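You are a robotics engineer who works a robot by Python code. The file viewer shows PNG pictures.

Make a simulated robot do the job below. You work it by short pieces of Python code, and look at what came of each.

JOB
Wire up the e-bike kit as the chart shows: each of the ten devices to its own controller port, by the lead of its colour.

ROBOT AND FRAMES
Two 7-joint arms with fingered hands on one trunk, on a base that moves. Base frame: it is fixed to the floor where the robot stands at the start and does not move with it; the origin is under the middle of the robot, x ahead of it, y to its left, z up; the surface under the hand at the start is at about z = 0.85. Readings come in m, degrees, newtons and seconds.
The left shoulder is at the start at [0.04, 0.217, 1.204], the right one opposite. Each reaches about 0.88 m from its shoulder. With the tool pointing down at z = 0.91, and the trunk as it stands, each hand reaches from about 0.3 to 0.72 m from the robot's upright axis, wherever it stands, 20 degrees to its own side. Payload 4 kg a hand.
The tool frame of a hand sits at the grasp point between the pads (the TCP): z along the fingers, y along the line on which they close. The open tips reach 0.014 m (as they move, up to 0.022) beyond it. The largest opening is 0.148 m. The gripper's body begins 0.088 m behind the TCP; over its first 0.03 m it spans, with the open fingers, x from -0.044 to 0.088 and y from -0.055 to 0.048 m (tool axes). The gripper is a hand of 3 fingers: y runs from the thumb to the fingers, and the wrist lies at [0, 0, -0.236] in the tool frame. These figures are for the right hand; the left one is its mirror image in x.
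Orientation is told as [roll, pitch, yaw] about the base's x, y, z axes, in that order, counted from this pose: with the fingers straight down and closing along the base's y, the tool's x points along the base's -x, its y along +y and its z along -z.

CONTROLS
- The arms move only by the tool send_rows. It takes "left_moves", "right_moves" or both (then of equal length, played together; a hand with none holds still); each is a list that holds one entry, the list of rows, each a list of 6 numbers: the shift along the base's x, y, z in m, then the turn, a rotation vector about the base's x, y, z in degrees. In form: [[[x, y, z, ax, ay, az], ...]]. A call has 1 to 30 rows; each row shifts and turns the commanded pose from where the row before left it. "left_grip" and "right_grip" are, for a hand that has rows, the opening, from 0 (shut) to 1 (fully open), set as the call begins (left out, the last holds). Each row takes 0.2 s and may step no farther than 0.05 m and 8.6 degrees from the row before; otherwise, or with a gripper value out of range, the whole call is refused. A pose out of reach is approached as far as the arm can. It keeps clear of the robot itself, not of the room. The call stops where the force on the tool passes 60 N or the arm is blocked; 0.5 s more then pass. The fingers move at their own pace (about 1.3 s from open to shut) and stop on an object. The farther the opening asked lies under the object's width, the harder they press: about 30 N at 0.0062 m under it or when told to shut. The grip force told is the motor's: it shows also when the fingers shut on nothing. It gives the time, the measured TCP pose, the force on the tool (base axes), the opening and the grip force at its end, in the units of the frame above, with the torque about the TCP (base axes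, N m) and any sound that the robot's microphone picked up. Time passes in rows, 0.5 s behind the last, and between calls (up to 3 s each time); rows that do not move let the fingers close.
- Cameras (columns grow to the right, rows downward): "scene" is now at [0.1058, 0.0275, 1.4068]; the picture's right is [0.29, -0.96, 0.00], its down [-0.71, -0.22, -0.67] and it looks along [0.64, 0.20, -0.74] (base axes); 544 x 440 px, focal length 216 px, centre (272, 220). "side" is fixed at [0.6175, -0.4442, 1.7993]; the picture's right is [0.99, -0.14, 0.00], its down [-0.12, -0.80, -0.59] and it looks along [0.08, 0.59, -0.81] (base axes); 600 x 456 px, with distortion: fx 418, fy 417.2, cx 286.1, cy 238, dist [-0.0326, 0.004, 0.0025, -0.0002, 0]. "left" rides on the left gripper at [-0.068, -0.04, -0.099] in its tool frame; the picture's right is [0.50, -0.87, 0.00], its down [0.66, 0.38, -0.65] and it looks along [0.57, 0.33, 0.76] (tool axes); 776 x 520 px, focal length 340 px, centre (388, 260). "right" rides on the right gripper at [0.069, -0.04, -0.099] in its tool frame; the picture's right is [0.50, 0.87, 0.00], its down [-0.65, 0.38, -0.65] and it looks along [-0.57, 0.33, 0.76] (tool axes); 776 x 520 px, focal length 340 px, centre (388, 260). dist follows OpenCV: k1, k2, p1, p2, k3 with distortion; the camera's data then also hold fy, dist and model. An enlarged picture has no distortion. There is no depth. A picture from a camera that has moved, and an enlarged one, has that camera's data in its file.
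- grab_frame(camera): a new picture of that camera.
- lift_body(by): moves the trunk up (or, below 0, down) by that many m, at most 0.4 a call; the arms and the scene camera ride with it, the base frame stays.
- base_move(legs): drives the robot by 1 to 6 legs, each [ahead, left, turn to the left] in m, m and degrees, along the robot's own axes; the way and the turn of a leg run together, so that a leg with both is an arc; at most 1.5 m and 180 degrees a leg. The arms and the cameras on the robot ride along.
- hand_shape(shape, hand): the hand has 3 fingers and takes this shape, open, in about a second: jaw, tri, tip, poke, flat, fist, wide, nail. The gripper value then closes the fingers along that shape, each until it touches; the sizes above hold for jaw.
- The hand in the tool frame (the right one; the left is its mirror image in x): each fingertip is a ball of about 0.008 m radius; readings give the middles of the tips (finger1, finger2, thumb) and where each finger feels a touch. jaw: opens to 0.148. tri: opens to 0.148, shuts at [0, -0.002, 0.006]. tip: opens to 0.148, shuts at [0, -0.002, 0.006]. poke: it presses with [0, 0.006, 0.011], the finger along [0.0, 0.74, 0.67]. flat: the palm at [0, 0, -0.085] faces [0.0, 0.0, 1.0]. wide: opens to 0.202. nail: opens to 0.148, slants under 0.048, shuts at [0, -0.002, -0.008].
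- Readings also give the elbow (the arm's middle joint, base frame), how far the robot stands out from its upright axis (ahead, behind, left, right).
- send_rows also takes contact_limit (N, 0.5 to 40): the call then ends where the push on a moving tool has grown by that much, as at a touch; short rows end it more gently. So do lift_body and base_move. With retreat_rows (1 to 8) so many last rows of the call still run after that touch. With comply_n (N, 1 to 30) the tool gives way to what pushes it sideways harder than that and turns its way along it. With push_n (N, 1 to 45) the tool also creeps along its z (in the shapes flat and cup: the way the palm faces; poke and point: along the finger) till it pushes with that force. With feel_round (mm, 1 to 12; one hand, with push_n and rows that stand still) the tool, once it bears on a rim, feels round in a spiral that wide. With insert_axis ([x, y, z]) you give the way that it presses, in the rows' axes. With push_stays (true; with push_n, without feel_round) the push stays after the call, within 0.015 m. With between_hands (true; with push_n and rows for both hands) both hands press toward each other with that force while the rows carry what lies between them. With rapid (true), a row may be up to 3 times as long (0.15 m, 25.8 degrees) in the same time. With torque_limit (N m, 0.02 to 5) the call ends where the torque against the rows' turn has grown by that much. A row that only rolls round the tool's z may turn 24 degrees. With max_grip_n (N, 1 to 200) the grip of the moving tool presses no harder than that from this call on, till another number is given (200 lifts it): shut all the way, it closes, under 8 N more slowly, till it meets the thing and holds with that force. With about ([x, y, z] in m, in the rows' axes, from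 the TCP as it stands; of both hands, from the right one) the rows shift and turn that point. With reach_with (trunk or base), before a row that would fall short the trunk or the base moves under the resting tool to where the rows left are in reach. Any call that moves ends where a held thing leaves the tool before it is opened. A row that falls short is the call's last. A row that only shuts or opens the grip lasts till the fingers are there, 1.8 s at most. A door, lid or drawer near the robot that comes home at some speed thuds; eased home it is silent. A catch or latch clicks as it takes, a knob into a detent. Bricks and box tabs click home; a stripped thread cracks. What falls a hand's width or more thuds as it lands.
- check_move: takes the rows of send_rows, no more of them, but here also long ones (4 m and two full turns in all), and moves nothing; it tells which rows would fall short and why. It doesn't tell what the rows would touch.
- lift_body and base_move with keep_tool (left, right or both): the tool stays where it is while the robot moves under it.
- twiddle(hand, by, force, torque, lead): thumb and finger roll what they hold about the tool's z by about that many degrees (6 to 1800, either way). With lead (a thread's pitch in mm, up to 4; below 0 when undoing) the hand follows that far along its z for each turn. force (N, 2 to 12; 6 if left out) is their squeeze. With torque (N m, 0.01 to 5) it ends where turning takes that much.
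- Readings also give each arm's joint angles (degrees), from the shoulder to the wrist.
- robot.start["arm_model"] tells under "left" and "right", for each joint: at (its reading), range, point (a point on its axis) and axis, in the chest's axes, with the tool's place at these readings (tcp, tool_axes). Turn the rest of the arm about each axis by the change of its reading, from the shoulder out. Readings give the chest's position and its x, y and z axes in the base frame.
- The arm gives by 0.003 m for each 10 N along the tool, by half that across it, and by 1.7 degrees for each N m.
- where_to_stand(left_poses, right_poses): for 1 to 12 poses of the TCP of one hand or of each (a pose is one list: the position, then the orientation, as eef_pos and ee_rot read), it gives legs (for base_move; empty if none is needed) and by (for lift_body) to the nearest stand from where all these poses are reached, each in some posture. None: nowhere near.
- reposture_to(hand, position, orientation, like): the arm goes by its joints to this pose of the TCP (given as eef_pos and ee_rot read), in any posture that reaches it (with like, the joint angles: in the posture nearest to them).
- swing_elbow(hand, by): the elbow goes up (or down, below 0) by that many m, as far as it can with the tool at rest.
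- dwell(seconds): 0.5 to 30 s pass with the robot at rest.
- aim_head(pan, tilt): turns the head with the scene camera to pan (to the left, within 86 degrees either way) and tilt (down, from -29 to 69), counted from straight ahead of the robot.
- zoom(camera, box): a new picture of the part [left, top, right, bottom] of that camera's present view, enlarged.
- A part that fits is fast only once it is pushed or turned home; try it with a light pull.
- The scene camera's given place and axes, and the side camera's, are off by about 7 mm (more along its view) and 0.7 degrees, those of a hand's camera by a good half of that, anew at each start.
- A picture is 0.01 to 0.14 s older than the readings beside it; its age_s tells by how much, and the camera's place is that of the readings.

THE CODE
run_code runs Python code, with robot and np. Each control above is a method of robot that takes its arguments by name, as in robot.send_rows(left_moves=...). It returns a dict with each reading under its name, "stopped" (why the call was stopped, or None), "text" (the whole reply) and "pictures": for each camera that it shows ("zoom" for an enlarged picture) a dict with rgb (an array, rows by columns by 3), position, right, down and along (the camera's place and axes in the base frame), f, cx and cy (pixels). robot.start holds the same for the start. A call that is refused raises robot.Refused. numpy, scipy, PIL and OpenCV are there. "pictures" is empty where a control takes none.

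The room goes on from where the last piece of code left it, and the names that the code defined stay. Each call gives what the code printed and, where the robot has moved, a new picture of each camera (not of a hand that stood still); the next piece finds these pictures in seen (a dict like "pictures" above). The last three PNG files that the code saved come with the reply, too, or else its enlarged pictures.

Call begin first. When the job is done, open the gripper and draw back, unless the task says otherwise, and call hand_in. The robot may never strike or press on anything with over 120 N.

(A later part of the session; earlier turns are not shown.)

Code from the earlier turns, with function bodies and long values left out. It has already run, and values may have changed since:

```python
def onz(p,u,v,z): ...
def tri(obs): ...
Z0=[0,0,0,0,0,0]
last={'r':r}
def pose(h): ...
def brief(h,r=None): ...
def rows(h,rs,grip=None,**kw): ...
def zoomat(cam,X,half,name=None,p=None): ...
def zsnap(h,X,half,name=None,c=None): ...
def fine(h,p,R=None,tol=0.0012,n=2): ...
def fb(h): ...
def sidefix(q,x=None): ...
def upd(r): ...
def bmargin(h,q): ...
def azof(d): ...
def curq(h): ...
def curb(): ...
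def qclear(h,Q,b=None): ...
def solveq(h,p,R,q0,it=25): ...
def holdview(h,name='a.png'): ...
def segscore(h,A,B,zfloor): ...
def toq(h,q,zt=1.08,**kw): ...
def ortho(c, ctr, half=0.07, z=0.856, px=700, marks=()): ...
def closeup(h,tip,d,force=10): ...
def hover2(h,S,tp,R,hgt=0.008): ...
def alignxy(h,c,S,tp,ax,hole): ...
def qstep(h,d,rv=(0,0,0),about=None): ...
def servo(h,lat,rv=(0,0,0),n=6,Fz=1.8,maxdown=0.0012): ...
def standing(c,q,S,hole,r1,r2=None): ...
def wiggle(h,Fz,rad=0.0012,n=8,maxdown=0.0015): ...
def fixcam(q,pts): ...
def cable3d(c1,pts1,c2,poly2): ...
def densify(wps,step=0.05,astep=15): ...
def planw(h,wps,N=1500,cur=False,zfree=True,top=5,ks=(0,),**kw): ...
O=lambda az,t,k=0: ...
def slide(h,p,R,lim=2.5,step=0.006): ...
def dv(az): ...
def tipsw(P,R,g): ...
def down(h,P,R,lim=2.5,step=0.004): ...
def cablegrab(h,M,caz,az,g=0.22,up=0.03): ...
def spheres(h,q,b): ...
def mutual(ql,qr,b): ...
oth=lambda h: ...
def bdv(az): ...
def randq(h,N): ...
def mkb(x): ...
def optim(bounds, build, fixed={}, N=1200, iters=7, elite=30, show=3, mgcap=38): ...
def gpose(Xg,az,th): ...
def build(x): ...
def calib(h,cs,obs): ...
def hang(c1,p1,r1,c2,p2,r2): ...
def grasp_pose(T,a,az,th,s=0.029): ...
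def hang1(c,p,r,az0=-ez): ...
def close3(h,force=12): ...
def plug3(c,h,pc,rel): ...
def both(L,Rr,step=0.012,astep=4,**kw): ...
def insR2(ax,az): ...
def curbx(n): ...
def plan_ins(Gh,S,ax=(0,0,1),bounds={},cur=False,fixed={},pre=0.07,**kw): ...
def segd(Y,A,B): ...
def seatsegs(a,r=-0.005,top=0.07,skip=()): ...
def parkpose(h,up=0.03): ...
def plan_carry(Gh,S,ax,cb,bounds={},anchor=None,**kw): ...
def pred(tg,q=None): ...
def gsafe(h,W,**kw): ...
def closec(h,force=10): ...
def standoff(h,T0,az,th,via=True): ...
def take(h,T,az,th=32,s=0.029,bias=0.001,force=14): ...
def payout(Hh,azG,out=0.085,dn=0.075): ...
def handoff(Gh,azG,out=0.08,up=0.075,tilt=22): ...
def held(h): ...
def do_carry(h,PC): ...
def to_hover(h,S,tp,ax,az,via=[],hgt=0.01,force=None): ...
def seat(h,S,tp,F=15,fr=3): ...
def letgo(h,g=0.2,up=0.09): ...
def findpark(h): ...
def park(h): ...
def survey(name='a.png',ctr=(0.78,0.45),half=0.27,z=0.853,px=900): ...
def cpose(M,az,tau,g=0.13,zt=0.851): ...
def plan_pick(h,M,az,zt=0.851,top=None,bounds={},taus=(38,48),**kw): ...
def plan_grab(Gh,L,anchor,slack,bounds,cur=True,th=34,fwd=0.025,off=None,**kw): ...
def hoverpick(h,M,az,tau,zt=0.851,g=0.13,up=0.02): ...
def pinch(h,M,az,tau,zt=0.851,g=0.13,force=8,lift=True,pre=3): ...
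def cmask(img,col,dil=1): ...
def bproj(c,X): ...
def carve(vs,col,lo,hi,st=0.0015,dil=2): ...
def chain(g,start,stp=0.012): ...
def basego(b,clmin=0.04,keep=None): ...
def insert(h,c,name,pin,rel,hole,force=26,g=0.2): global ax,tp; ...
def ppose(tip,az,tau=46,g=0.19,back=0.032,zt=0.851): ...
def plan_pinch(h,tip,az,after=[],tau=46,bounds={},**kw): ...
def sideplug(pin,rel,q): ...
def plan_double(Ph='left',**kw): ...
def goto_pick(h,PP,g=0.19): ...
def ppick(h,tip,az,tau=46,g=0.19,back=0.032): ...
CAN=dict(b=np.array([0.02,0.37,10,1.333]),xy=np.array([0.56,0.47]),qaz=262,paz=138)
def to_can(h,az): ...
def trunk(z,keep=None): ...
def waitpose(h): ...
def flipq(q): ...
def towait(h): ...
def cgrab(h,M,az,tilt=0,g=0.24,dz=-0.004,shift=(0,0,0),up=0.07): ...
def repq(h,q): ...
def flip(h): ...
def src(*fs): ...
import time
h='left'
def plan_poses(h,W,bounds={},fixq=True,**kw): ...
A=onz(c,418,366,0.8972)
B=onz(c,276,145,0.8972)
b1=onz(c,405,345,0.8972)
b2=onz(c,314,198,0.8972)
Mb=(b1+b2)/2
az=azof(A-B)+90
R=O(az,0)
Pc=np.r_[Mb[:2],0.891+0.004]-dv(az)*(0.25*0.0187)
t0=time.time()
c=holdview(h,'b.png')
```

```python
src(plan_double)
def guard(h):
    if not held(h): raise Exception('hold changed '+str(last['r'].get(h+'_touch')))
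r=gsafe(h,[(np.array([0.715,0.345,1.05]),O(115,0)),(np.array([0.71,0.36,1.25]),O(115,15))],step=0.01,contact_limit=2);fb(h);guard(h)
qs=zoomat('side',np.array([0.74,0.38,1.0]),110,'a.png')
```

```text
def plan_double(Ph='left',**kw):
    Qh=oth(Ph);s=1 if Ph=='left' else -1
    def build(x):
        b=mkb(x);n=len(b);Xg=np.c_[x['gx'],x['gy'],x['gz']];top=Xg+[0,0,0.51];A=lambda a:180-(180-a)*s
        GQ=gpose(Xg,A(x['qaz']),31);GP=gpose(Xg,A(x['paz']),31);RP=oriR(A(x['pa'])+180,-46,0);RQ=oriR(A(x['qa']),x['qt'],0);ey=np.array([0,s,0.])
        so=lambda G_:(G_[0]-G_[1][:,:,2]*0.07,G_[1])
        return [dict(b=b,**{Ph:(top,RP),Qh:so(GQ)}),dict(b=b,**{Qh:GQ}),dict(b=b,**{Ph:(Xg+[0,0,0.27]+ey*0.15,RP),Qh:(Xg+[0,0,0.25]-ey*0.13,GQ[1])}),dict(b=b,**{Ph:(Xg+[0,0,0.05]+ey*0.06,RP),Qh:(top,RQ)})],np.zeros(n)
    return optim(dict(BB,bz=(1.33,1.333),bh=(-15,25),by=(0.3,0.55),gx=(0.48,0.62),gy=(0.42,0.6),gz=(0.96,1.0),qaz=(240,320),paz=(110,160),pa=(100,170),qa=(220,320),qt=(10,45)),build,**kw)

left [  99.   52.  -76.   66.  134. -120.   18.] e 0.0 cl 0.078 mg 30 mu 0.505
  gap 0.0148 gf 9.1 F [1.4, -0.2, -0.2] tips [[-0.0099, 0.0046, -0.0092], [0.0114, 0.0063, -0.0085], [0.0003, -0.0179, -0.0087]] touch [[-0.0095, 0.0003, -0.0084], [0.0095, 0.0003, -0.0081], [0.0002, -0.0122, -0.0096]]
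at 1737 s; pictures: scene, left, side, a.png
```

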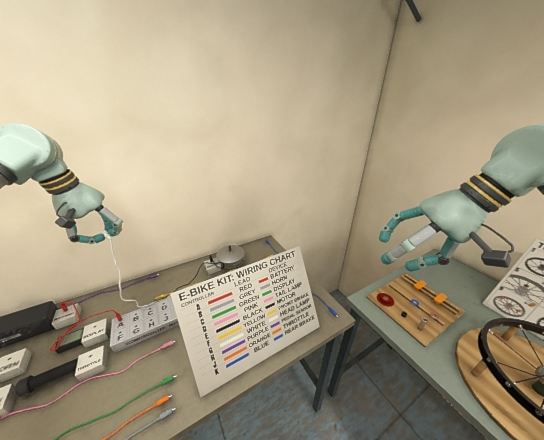

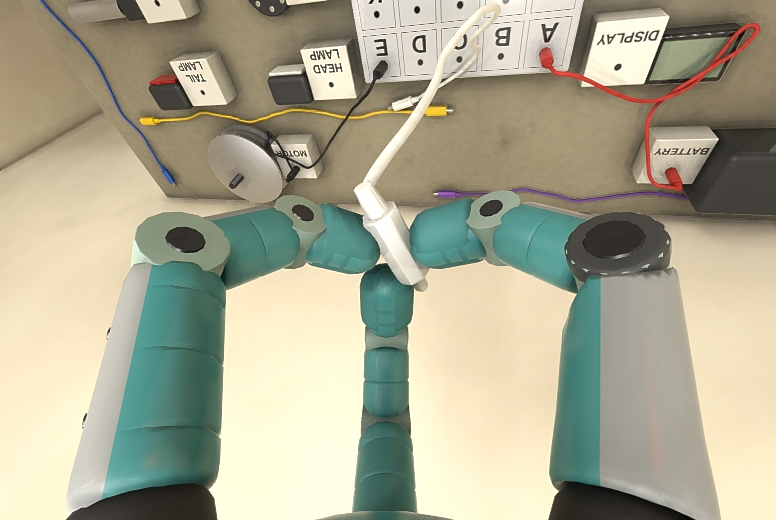

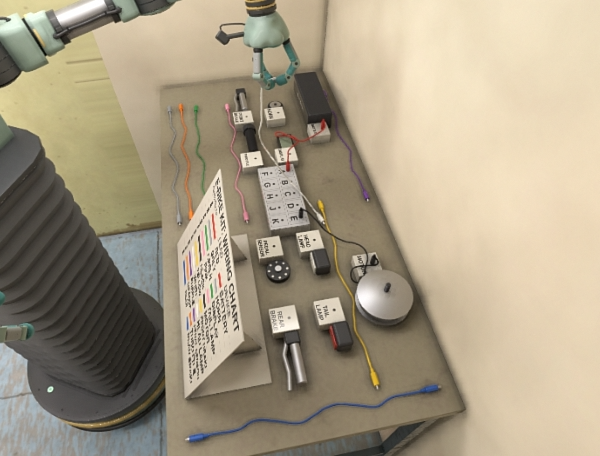

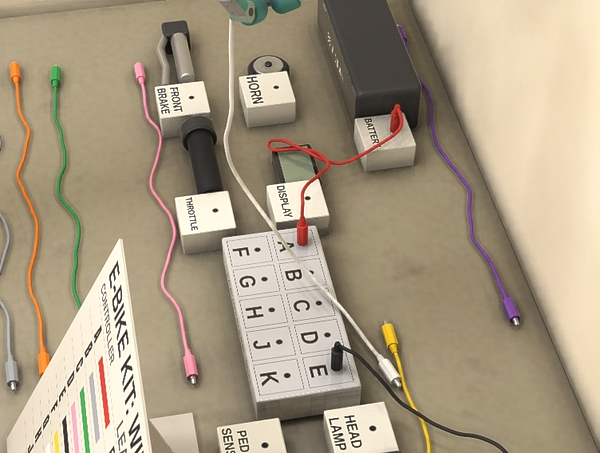

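```python
r=gsafe(h,[(np.array([0.73,0.35,1.40]),O(120,30)),(np.array([0.70,0.37,1.52]),O(125,38)),(np.array([0.63,0.44,1.52]),O(130,40))],step=0.008,contact_limit=2);fb(h);guard(h)
basego(CAN['b'],keep=h);guard(h)
gsafe(h,[(np.array([0.615,0.475,1.50]),O(130,40))],step=0.008,contact_limit=2);upd(robot.dwell(seconds=2));guard(h);print(curq('left'),curq('right'),pose('right')[0])
qs=sidefix(zoomat('side',np.array([0.6,0.46,1.0]),70,'a.png'));qh=zoomat('scene',np.array([0.6,0.46,1.0]),60,'b.png')
```

```text
left [ 133.   63.  -79.   72.  150. -130.   41.] e 0.0 cl 0.232 mg 14 mu 0.519
  gap 0.0148 gf 9.1 F [0.4, -0.5, 0.7] tips [[-0.0106, 0.0047, -0.0081], [0.0096, 0.0065, -0.009], [0.0003, -0.0164, -0.0092]] touch [[-0.0105, -0.0013, -0.0049], [0.0079, 0.0005, -0.0073], [0.0001, -0.0123, -0.008]]
base path tr 0.1 14
base [0.0685 0.3667 2.6    1.3319] None
left [ 118.   30.  -67.   78.  141. -108.   41.] e 0.0 cl 0.19 mg 23 mu 0.337
[ 120.4   30.4  -71.5   77.9  141.5 -104.8   38.8] [100.4  64.6 -70.2 109.4 -97.5 103.8 129.1] [0.5329 0.1361 1.3014]
at 1767 s; pictures: scene, right, left, side, a.png, b.png
```

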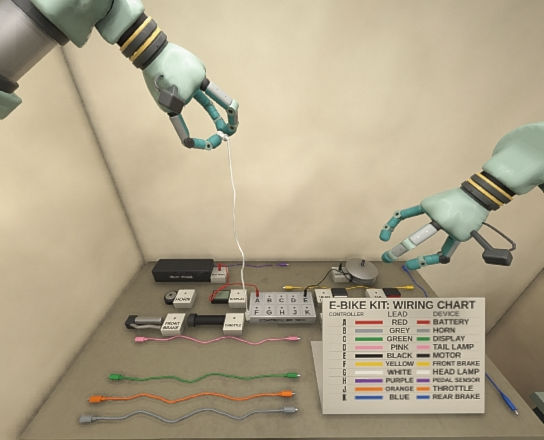

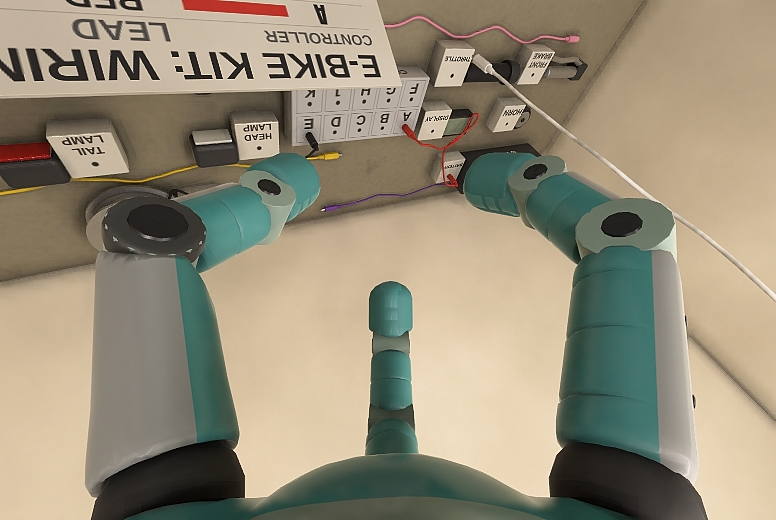

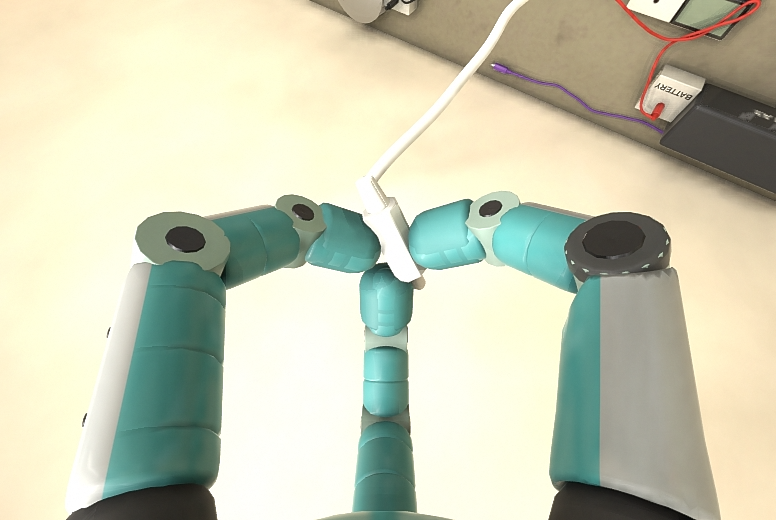

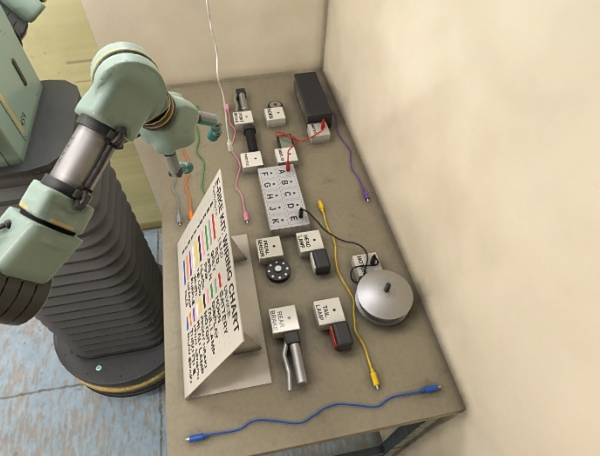

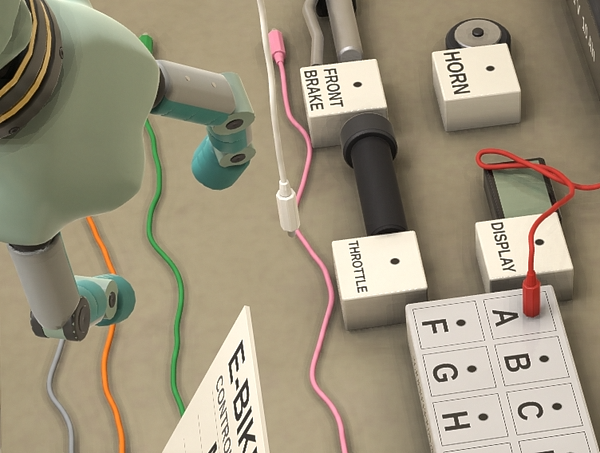

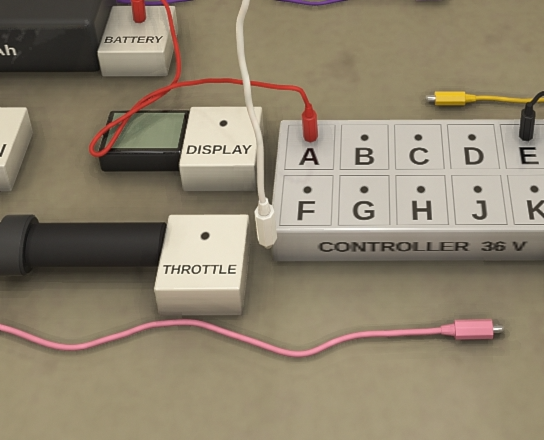

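```python
T0,e=tri([(qs,290,232),(qh,267,248)]);print(T0,e);fb('left');cL=holdview('left','b.png')
c=standoff('right',T0,262,33);fb('left')
```

```text
[0.5922 0.4634 0.9803] [0.0016, 0.0016]
  gap 0.0145 gf 9.0 F [-0.5, -0.1, -0.4] tips [[-0.0106, 0.0047, -0.0081], [0.0096, 0.0065, -0.009], [0.0003, -0.0164, -0.0092]] touch [[-0.0086, -0.0006, -0.0067], [0.0075, 0.0013, -0.0085], [-0.0003, -0.0122, -0.0077]]
right [  69.   25.  -72.   98. -125.   81.  145.] e 0.0 cl 0.016 mg 27 mu 0.212
  gap 0.0142 gf 9.2 F [-0.1, -0.4, 0.3] tips [[-0.0106, 0.0047, -0.0081], [0.0096, 0.0065, -0.009], [0.0003, -0.0164, -0.0092]] touch [[-0.009, -0.0009, -0.0043], [0.0084, 0.0011, -0.0082], [0.0001, -0.0119, -0.0082]]
at 1773 s; pictures: scene, right, side, b.png, a.png
```

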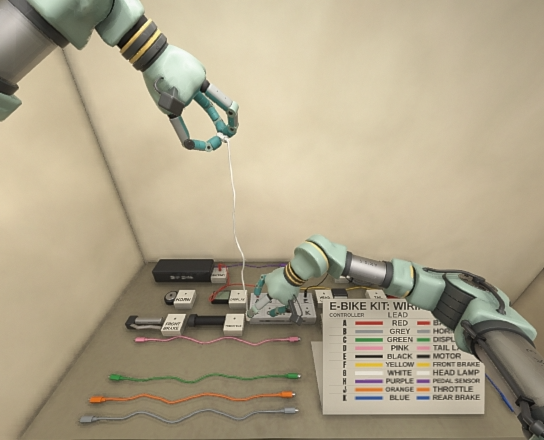

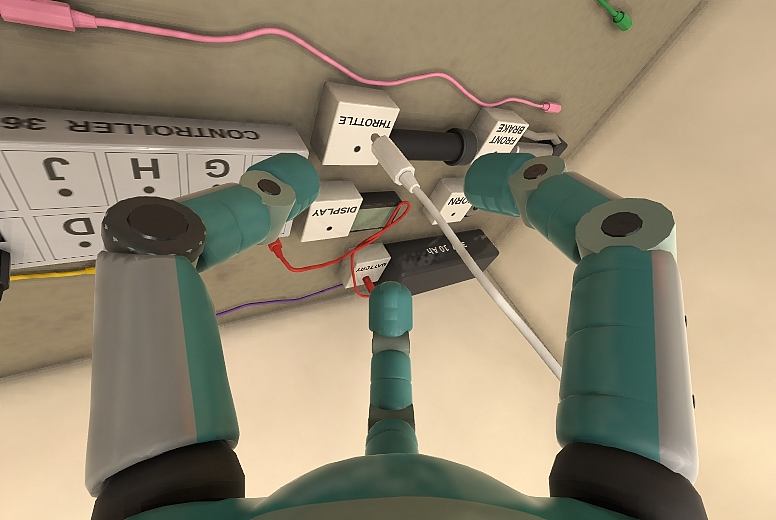

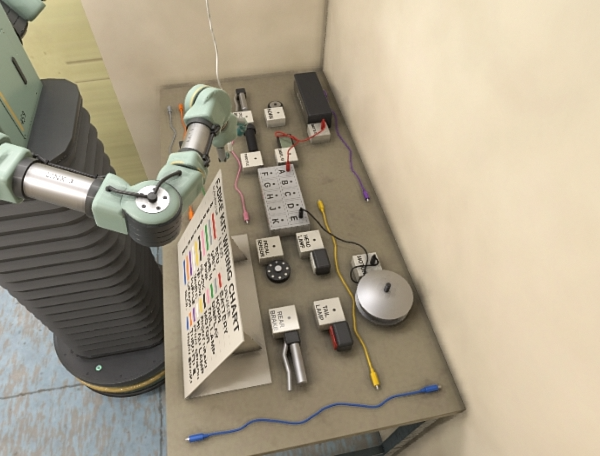

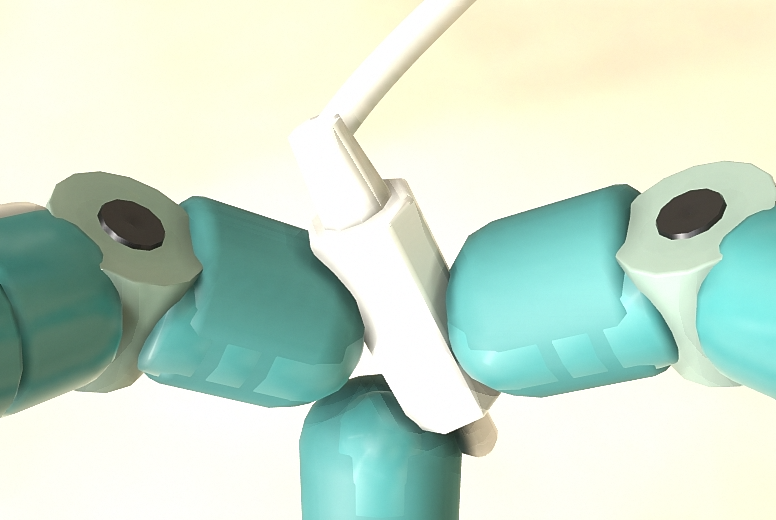

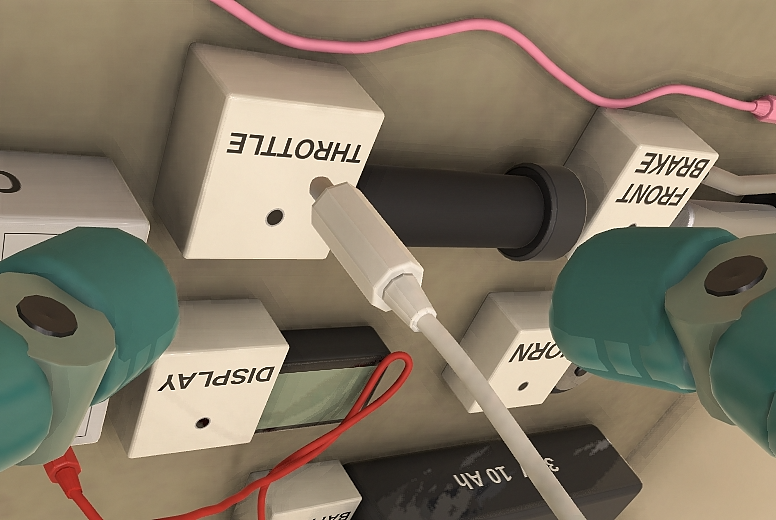

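```python
T,a=hang1(c,(321,188),(424,319))
c=take('right',T,262,33);fb('left')
```

```text
1view [0.5929 0.4606 0.9752] [ 0.0127 -0.009  -0.9999]
right [  65.   18.  -75.   89. -127.   75.  145.] e 0.0 cl 0.033 mg 25 mu 0.222
  gap 0.0186 gf 14.3 F [-0.3, -0.3, -0.5] tips [[0.011, 0.0047, 0.0032], [-0.0106, 0.0059, 0.0044], [0.0, -0.0122, 0.0033]] touch [[0.0062, 0.0043, 0.0025], [-0.0054, 0.0033, 0.0025], [0.0001, -0.0059, 0.0047]]
  gap 0.0148 gf 8.9 F [-0.3, -0.9, -0.2] tips [[-0.0106, 0.0047, -0.0081], [0.0096, 0.0065, -0.009], [0.0003, -0.0164, -0.0092]] touch [[-0.0095, -0.0016, -0.0065], [0.0085, 0.0008, -0.0079], [-0.0004, -0.012, -0.0086]]
at 1787 s; pictures: scene, right, side, a.png
```

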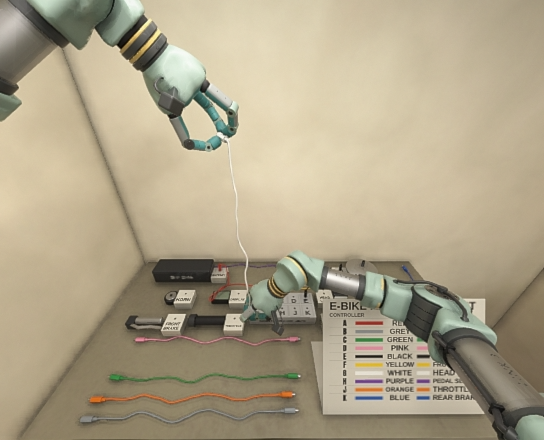

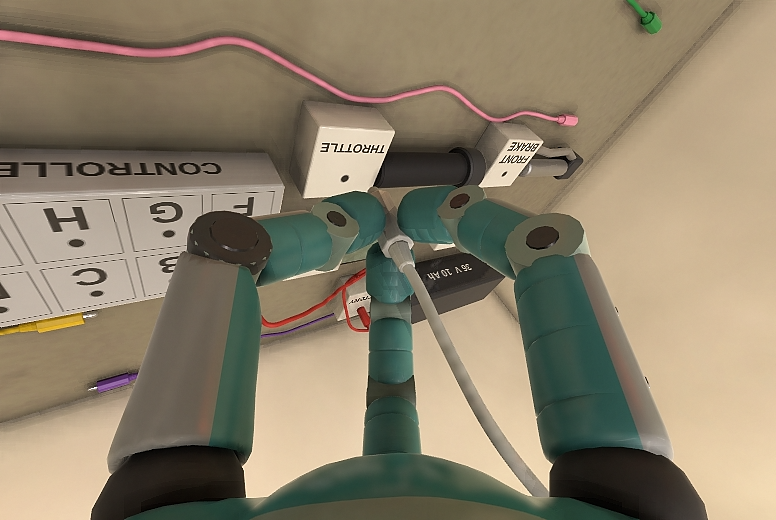

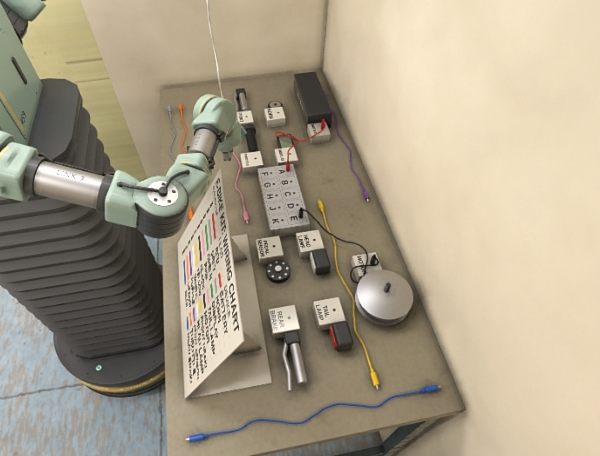

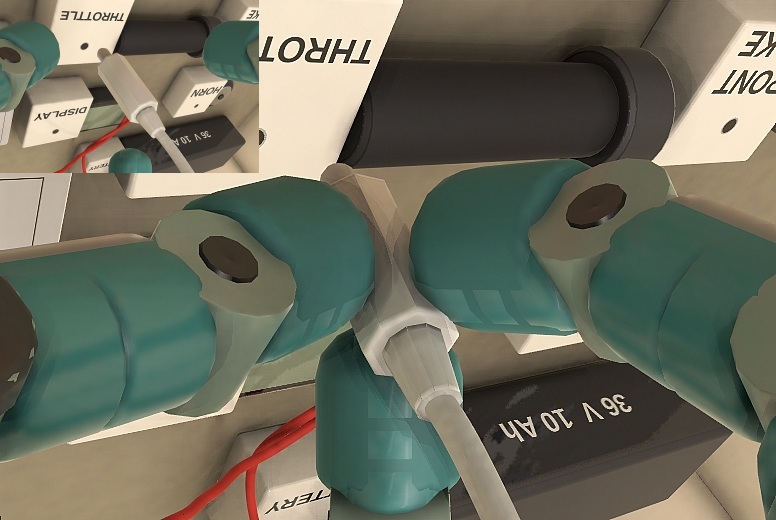

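```python
TP={};TP['right']=plug3(c,'right',(338,178),(438,403))
def swap(Q='right',xy=(0.595,0.455),qaz=262,paz=130,top=1.50,qt=28):
    Pn=oth(Q);xy=np.array(xy);uq=dv(qaz)[:2];up_=dv(paz)[:2];ey=np.array([0,1. if Pn=='left' else -1])
    RP=pose(Pn)[1];RQ=O(qaz,qt)
    WP=[(np.r_[xy+ey*0.11,1.42],RP),(np.r_[xy+ey*0.17,1.27],RP),(np.r_[xy+ey*0.12,1.14],RP),(np.r_[xy+up_*0.055,top-0.43],RP)]
    WQ=[(np.r_[xy-ey*0.03,1.11],RQ),(np.r_[xy-ey*0.09,1.25],RQ),(np.r_[xy-ey*0.07,1.40],RQ),(np.r_[xy+uq*0.02,top],RQ)]
    q={a:curq(a) for a in ['left','right']};ok=True;PP_=dict([(Pn,pose(Pn)),(Q,pose(Q))])
    for wp,wq in zip(WP,WQ):
        for a,w in [(Pn,wp),(Q,wq)]:
            q[a],e=solveq(a,w[0],w[1],q[a]);cl=qclear(a,q[a][None])[0][0];ok&=(e<0.003)&(cl>0.015)
            print(a,q[a].round(0),round(e,3),round(cl,3),round(bmargin(a,q[a][None])[0]),end=' | ')
        mu=mutual(q['left'][None],q['right'][None],curb()[None])[0];print('mu',round(mu,3));ok&=mu>0.03
    if not ok: raise Exception('swap not clear')
    r=both(*((WP,WQ) if Pn=='left' else (WQ,WP)),step=0.012,contact_limit=2.5)
    fb(Pn);fb(Q);return r
r=swap()
qh=zoomat('scene',np.array([0.6,0.46,1.27]),130,'a.png')
```

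```text
tp [-0.0002 -0.0091  0.0334] ax [-0.0298 -0.3168  0.948 ] theta 18.6 grip from tip 0.0316 [0.  0.7 0.6 0.2]
left [ 109.   47.  -67.   94.  138. -102.   35.] 0.0 0.099 26 | right [  78.   21.  -75.   94. -122.   88.  145.] 0.0 0.083 27 | mu 0.168
left [ 86.  60. -63. 106. 125. -88.  20.] 0.0 0.045 38 | right [  95.   28.  -75.   94. -107.   95.  140.] 0.0 0.145 32 | mu 0.203
left [ 69.  57. -65. 114. 102. -72.  21.] 0.0 0.056 30 | right [116.  21. -83.  76. -92. 103. 130.] 0.0 0.182 42 | mu 0.225
left [ 61.  50. -69. 122.  81. -70.  38.] 0.0 0.086 22 | right [129.   6. -90.  47. -86. 115. 115.] 0.0 0.107 29 | mu 0.235
  gap 0.0112 gf 8.7 F [0.1, 0.7, 1.9] tips [[-0.0054, 0.0082, -0.0104], [0.0068, 0.0062, -0.0093], [-0.0001, -0.0156, -0.01]] touch [[-0.0059, 0.0027, -0.0063], [0.004, 0.0018, -0.0045], [0.0001, -0.0104, -0.0069]]
  gap 0.0165 gf 13.4 F [-0.2, -0.7, -2.8] tips [[0.011, 0.0047, 0.0032], [-0.0106, 0.0059, 0.0044], [0.0002, -0.0108, 0.0035]] touch [[0.0059, 0.0027, 0.0028], [-0.0062, 0.0043, 0.0034], [-0.001, -0.0058, 0.0048]]
at 1811 s; pictures: scene, right, left, side, a.png
```

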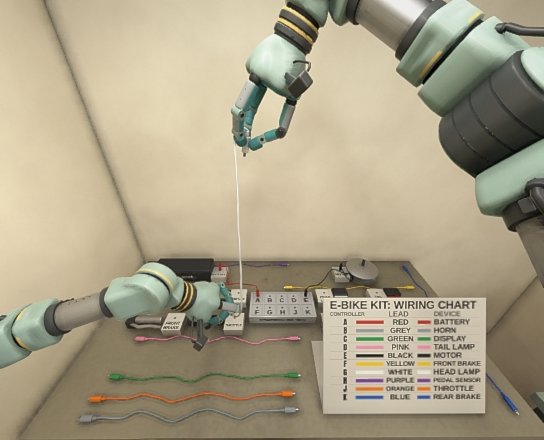

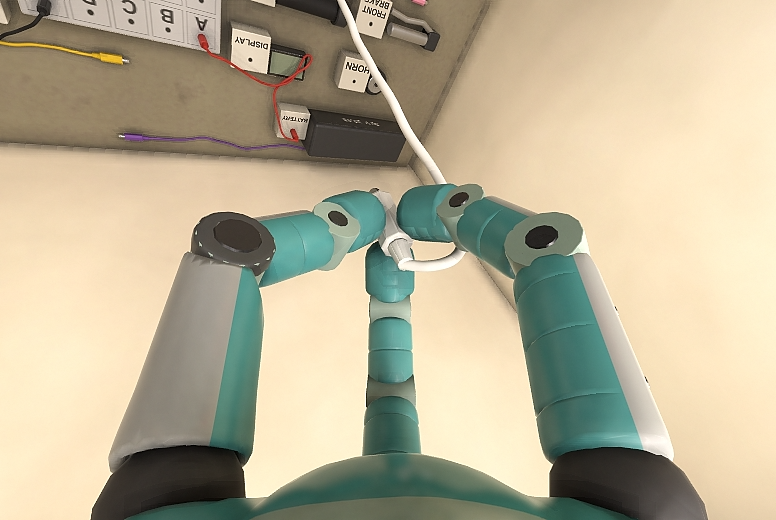

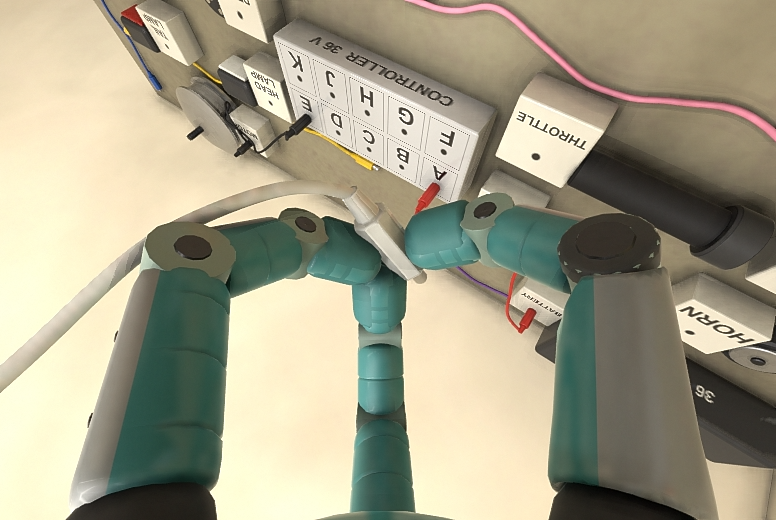

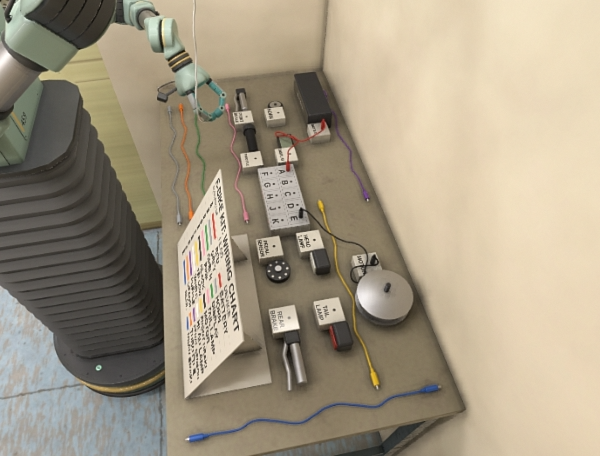

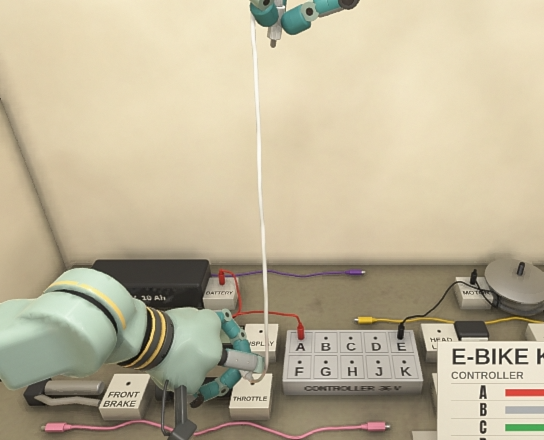

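```python
h='left';P,R=pose(h);gsafe(h,[(P+[0,0,0.015],R)],step=0.008)
for g in [0.16,0.24,0.34]: rows(h,[Z0]*3,grip=g)
fb(h);P,R=pose(h)
r=gsafe(h,[(P-R[:,2]*0.03+dv(130)*0.02,R),(P-R[:,2]*0.06+dv(130)*0.09,R)],step=0.008,contact_limit=1.5);brief(h);fb('right')
upd(robot.dwell(seconds=1.5))
qs=sidefix(zoomat('side',np.array([0.6,0.46,1.04]),70,'a.png'));qh=zoomat('scene',np.array([0.6,0.46,1.04]),60,'b.png');cR=holdview('right','c.png')
```

```text
left [ 65.  50. -72. 123.  83. -69.  39.] e 0.0 cl 0.086 mg 21 mu 0.228
  gap 0.0497 gf 0.0 F [-0.2, 0.4, 0.6] tips [[-0.0287, 0.0173, -0.0076], [0.0284, 0.0156, -0.007], [0.0002, -0.0329, -0.0055]] touch None
left [ 66.  74. -67. 137.  96. -64.  28.] e 0.0 cl 0.006 mg 7 mu 0.239
Traceback (most recent call last):
  File "code221", line 4, in <module>
    r=gsafe(h,[(P-R[:,2]*0.03+dv(130)*0.02,R),(P-R[:,2]*0.06+dv(130)*0.09,R)],step=0.008,contact_limit=1.5);brief(h);fb('right')
  File "code144", line 11, in gsafe
    if not pred({h:W}): raise Exception('too close')
                        ^^^^^^^^^^^^^^^^^^^^^^^^^^^^
Exception: too close
at 1819 s; pictures: scene, left, side
```

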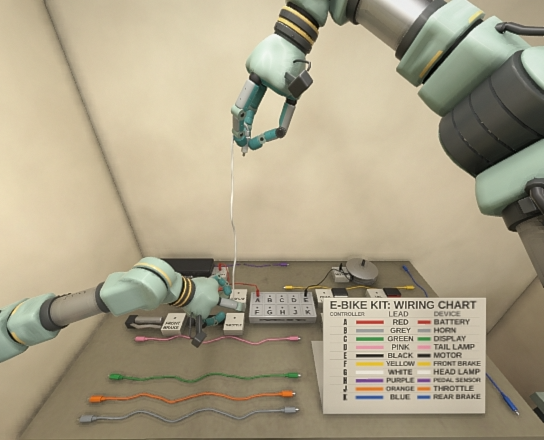

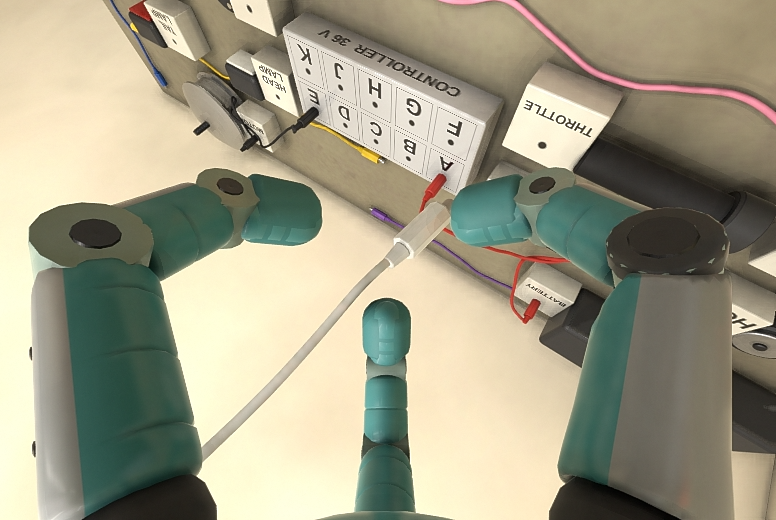

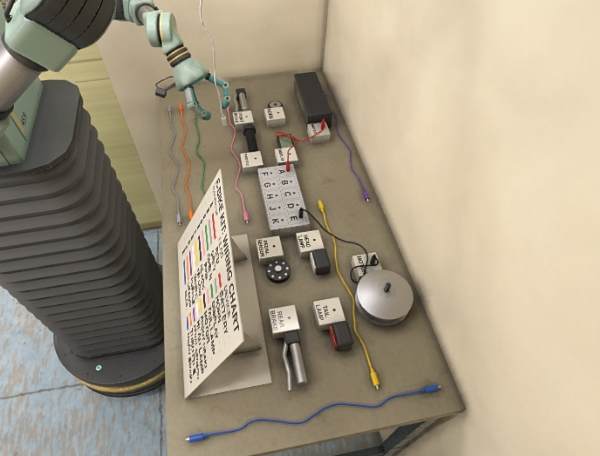

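```python
P,R=pose('right');gsafe('right',[(P+[0.025,-0.025,-0.045],R)],step=0.005)
upd(robot.hand_shape(shape='jaw',hand='left'));rows('left',[Z0]*5,grip=0.42);upd(robot.dwell(seconds=1.5));fb('right')
qs=sidefix(zoomat('side',np.array([0.6,0.45,1.02]),70,'b.png'));cL=zsnap('left',np.array([0.6,0.45,1.02]),200,'a.png');cR=holdview('right','c.png')
```

```text
right [122.  11. -85.  55. -92. 111. 118.] e 0.0 cl 0.131 mg 32 mu 0.21
  gap 0.0162 gf 13.8 F [-0.8, 0.1, -0.9] tips [[0.011, 0.0034, 0.0042], [-0.0106, 0.0059, 0.0044], [-0.0003, -0.0109, 0.0031]] touch [[0.0061, 0.0032, 0.0032], [-0.0054, 0.0041, 0.0038], [0.0003, -0.0058, 0.0048]]
at 1830 s; pictures: scene, right, left, side, b.png, a.png, c.png
```

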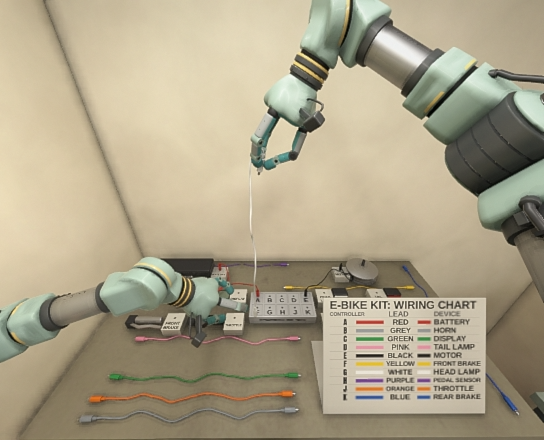

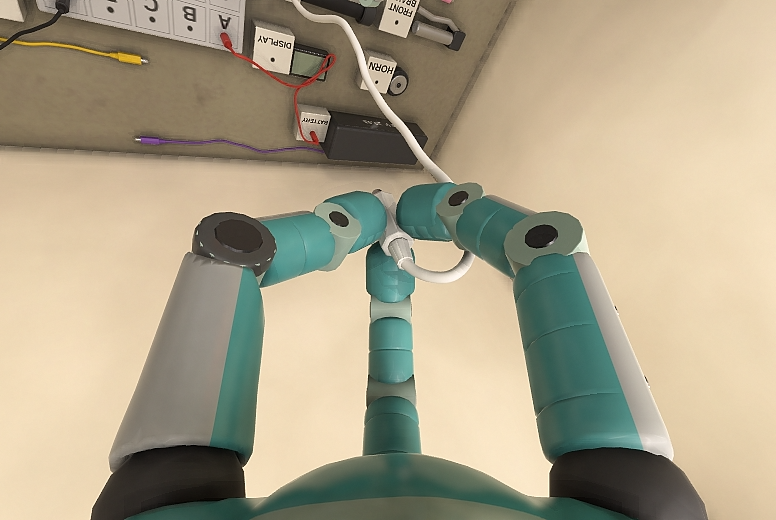

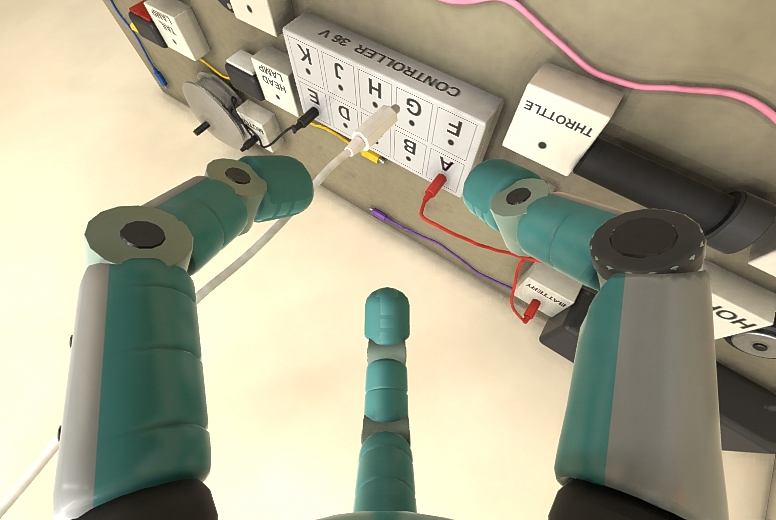

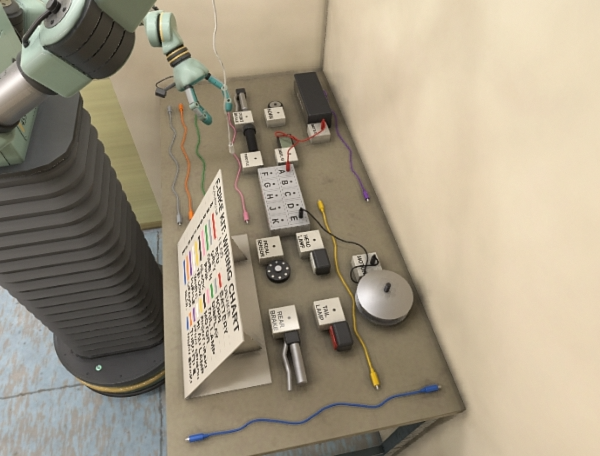

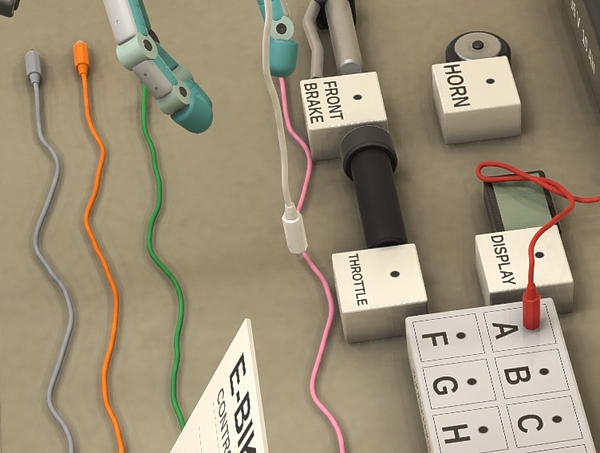

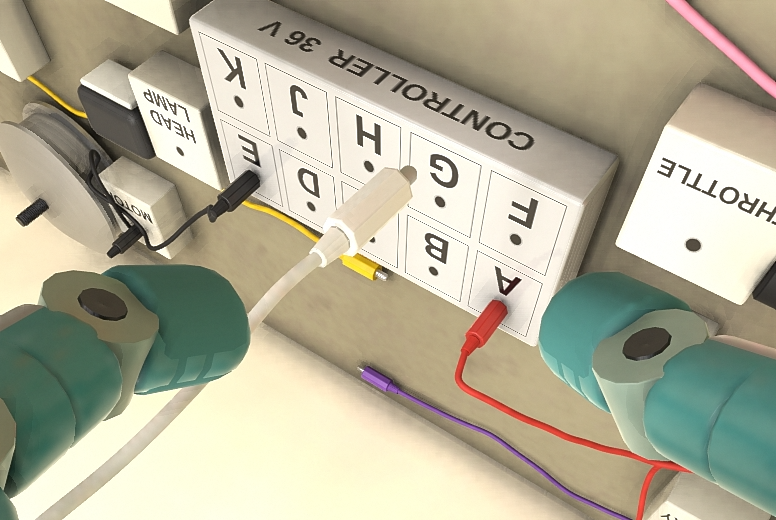

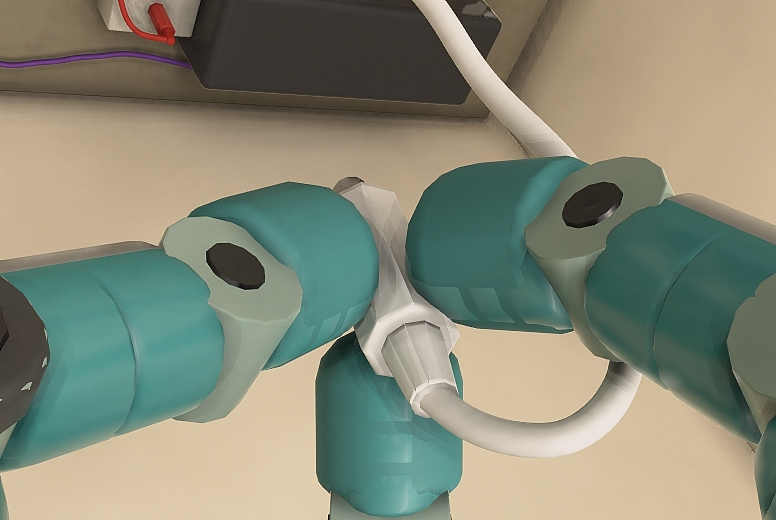

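```python
TP['right']=plug3(cR,'right',(349,190),(434,400))
T,a=hang1(cL,(409,174),(319,257));X,e=tri([(cL,409,174),(qs,300,254)]);print(X,e)
c=standoff('left',T,138,33,via=False)
```

```text
tp [-0.001  -0.0066  0.0346] ax [-0.062  -0.2453  0.9675] theta 14.7 grip from tip 0.0315 [-0.   0.9  0.8  0.3]
1view [0.6012 0.4346 0.9832] [ 0.0251  0.0399 -0.9989]
[0.5966 0.438  0.9917] [0.0011, 0.0011]
left [ 69.  41. -77. 121.  82. -83.  59.] e 0.0 cl 0.097 mg 23 mu 0.184
at 1833 s; pictures: scene, left, side, a.png
```

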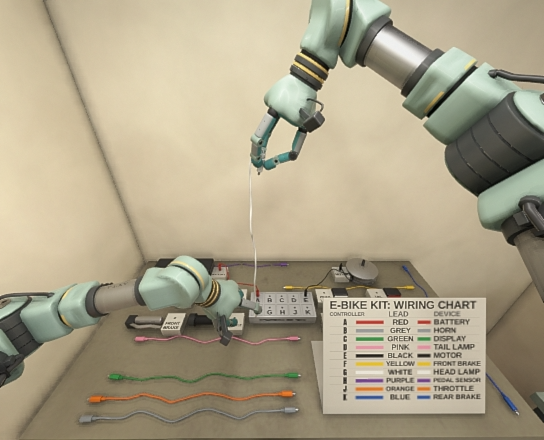

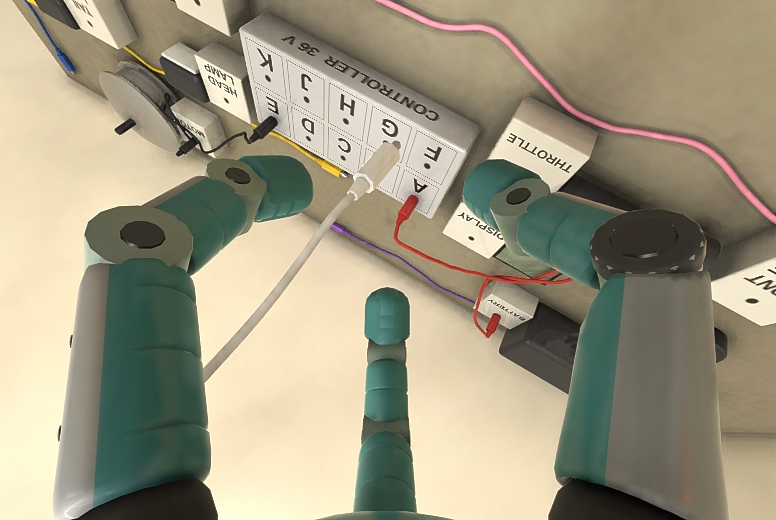

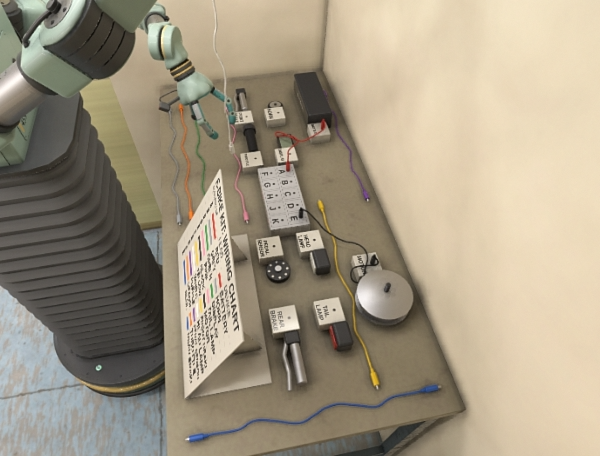

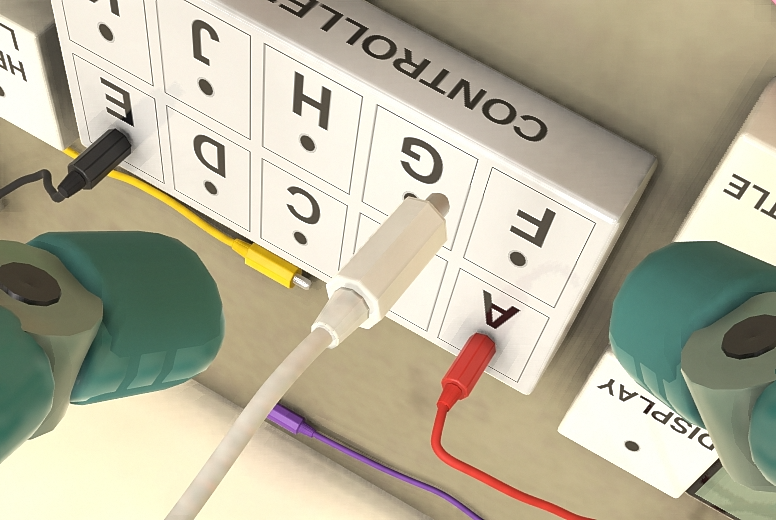

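```python
T,a=hang1(c,(438,204),(324,335));X,e=tri([(c,438,204),(qs,300,254)]);print(X,e)
T=(T+X-[0,0,0.00275])/2
c=take('left',T,138,33);fb('right')
```

```text
1view [0.6018 0.4355 0.9842] [ 0.0118  0.039  -0.9992]
[0.5969 0.4372 0.9926] [0.0008, 0.0008]
left [ 64.  34. -77. 111.  76. -79.  54.] e 0.0 cl 0.103 mg 27 mu 0.185
  gap 0.0171 gf 14.3 F [0.4, -0.2, 0.0] tips [[-0.0116, 0.0059, 0.004], [0.0111, 0.0053, 0.0032], [0.0003, -0.0117, 0.0033]] touch [[-0.0053, 0.0039, 0.0028], [0.0058, 0.0047, 0.0036], [-0.0003, -0.0074, 0.0059]]
  gap 0.0162 gf 13.4 F [-0.3, -0.2, 0.2] tips [[0.011, 0.0034, 0.0042], [-0.0106, 0.0059, 0.0044], [-0.0003, -0.0109, 0.0031]] touch [[0.0059, 0.0031, 0.003], [-0.0058, 0.0043, 0.0048], [-0.0001, -0.006, 0.0047]]
at 1845 s; pictures: scene, left, side, a.png
```

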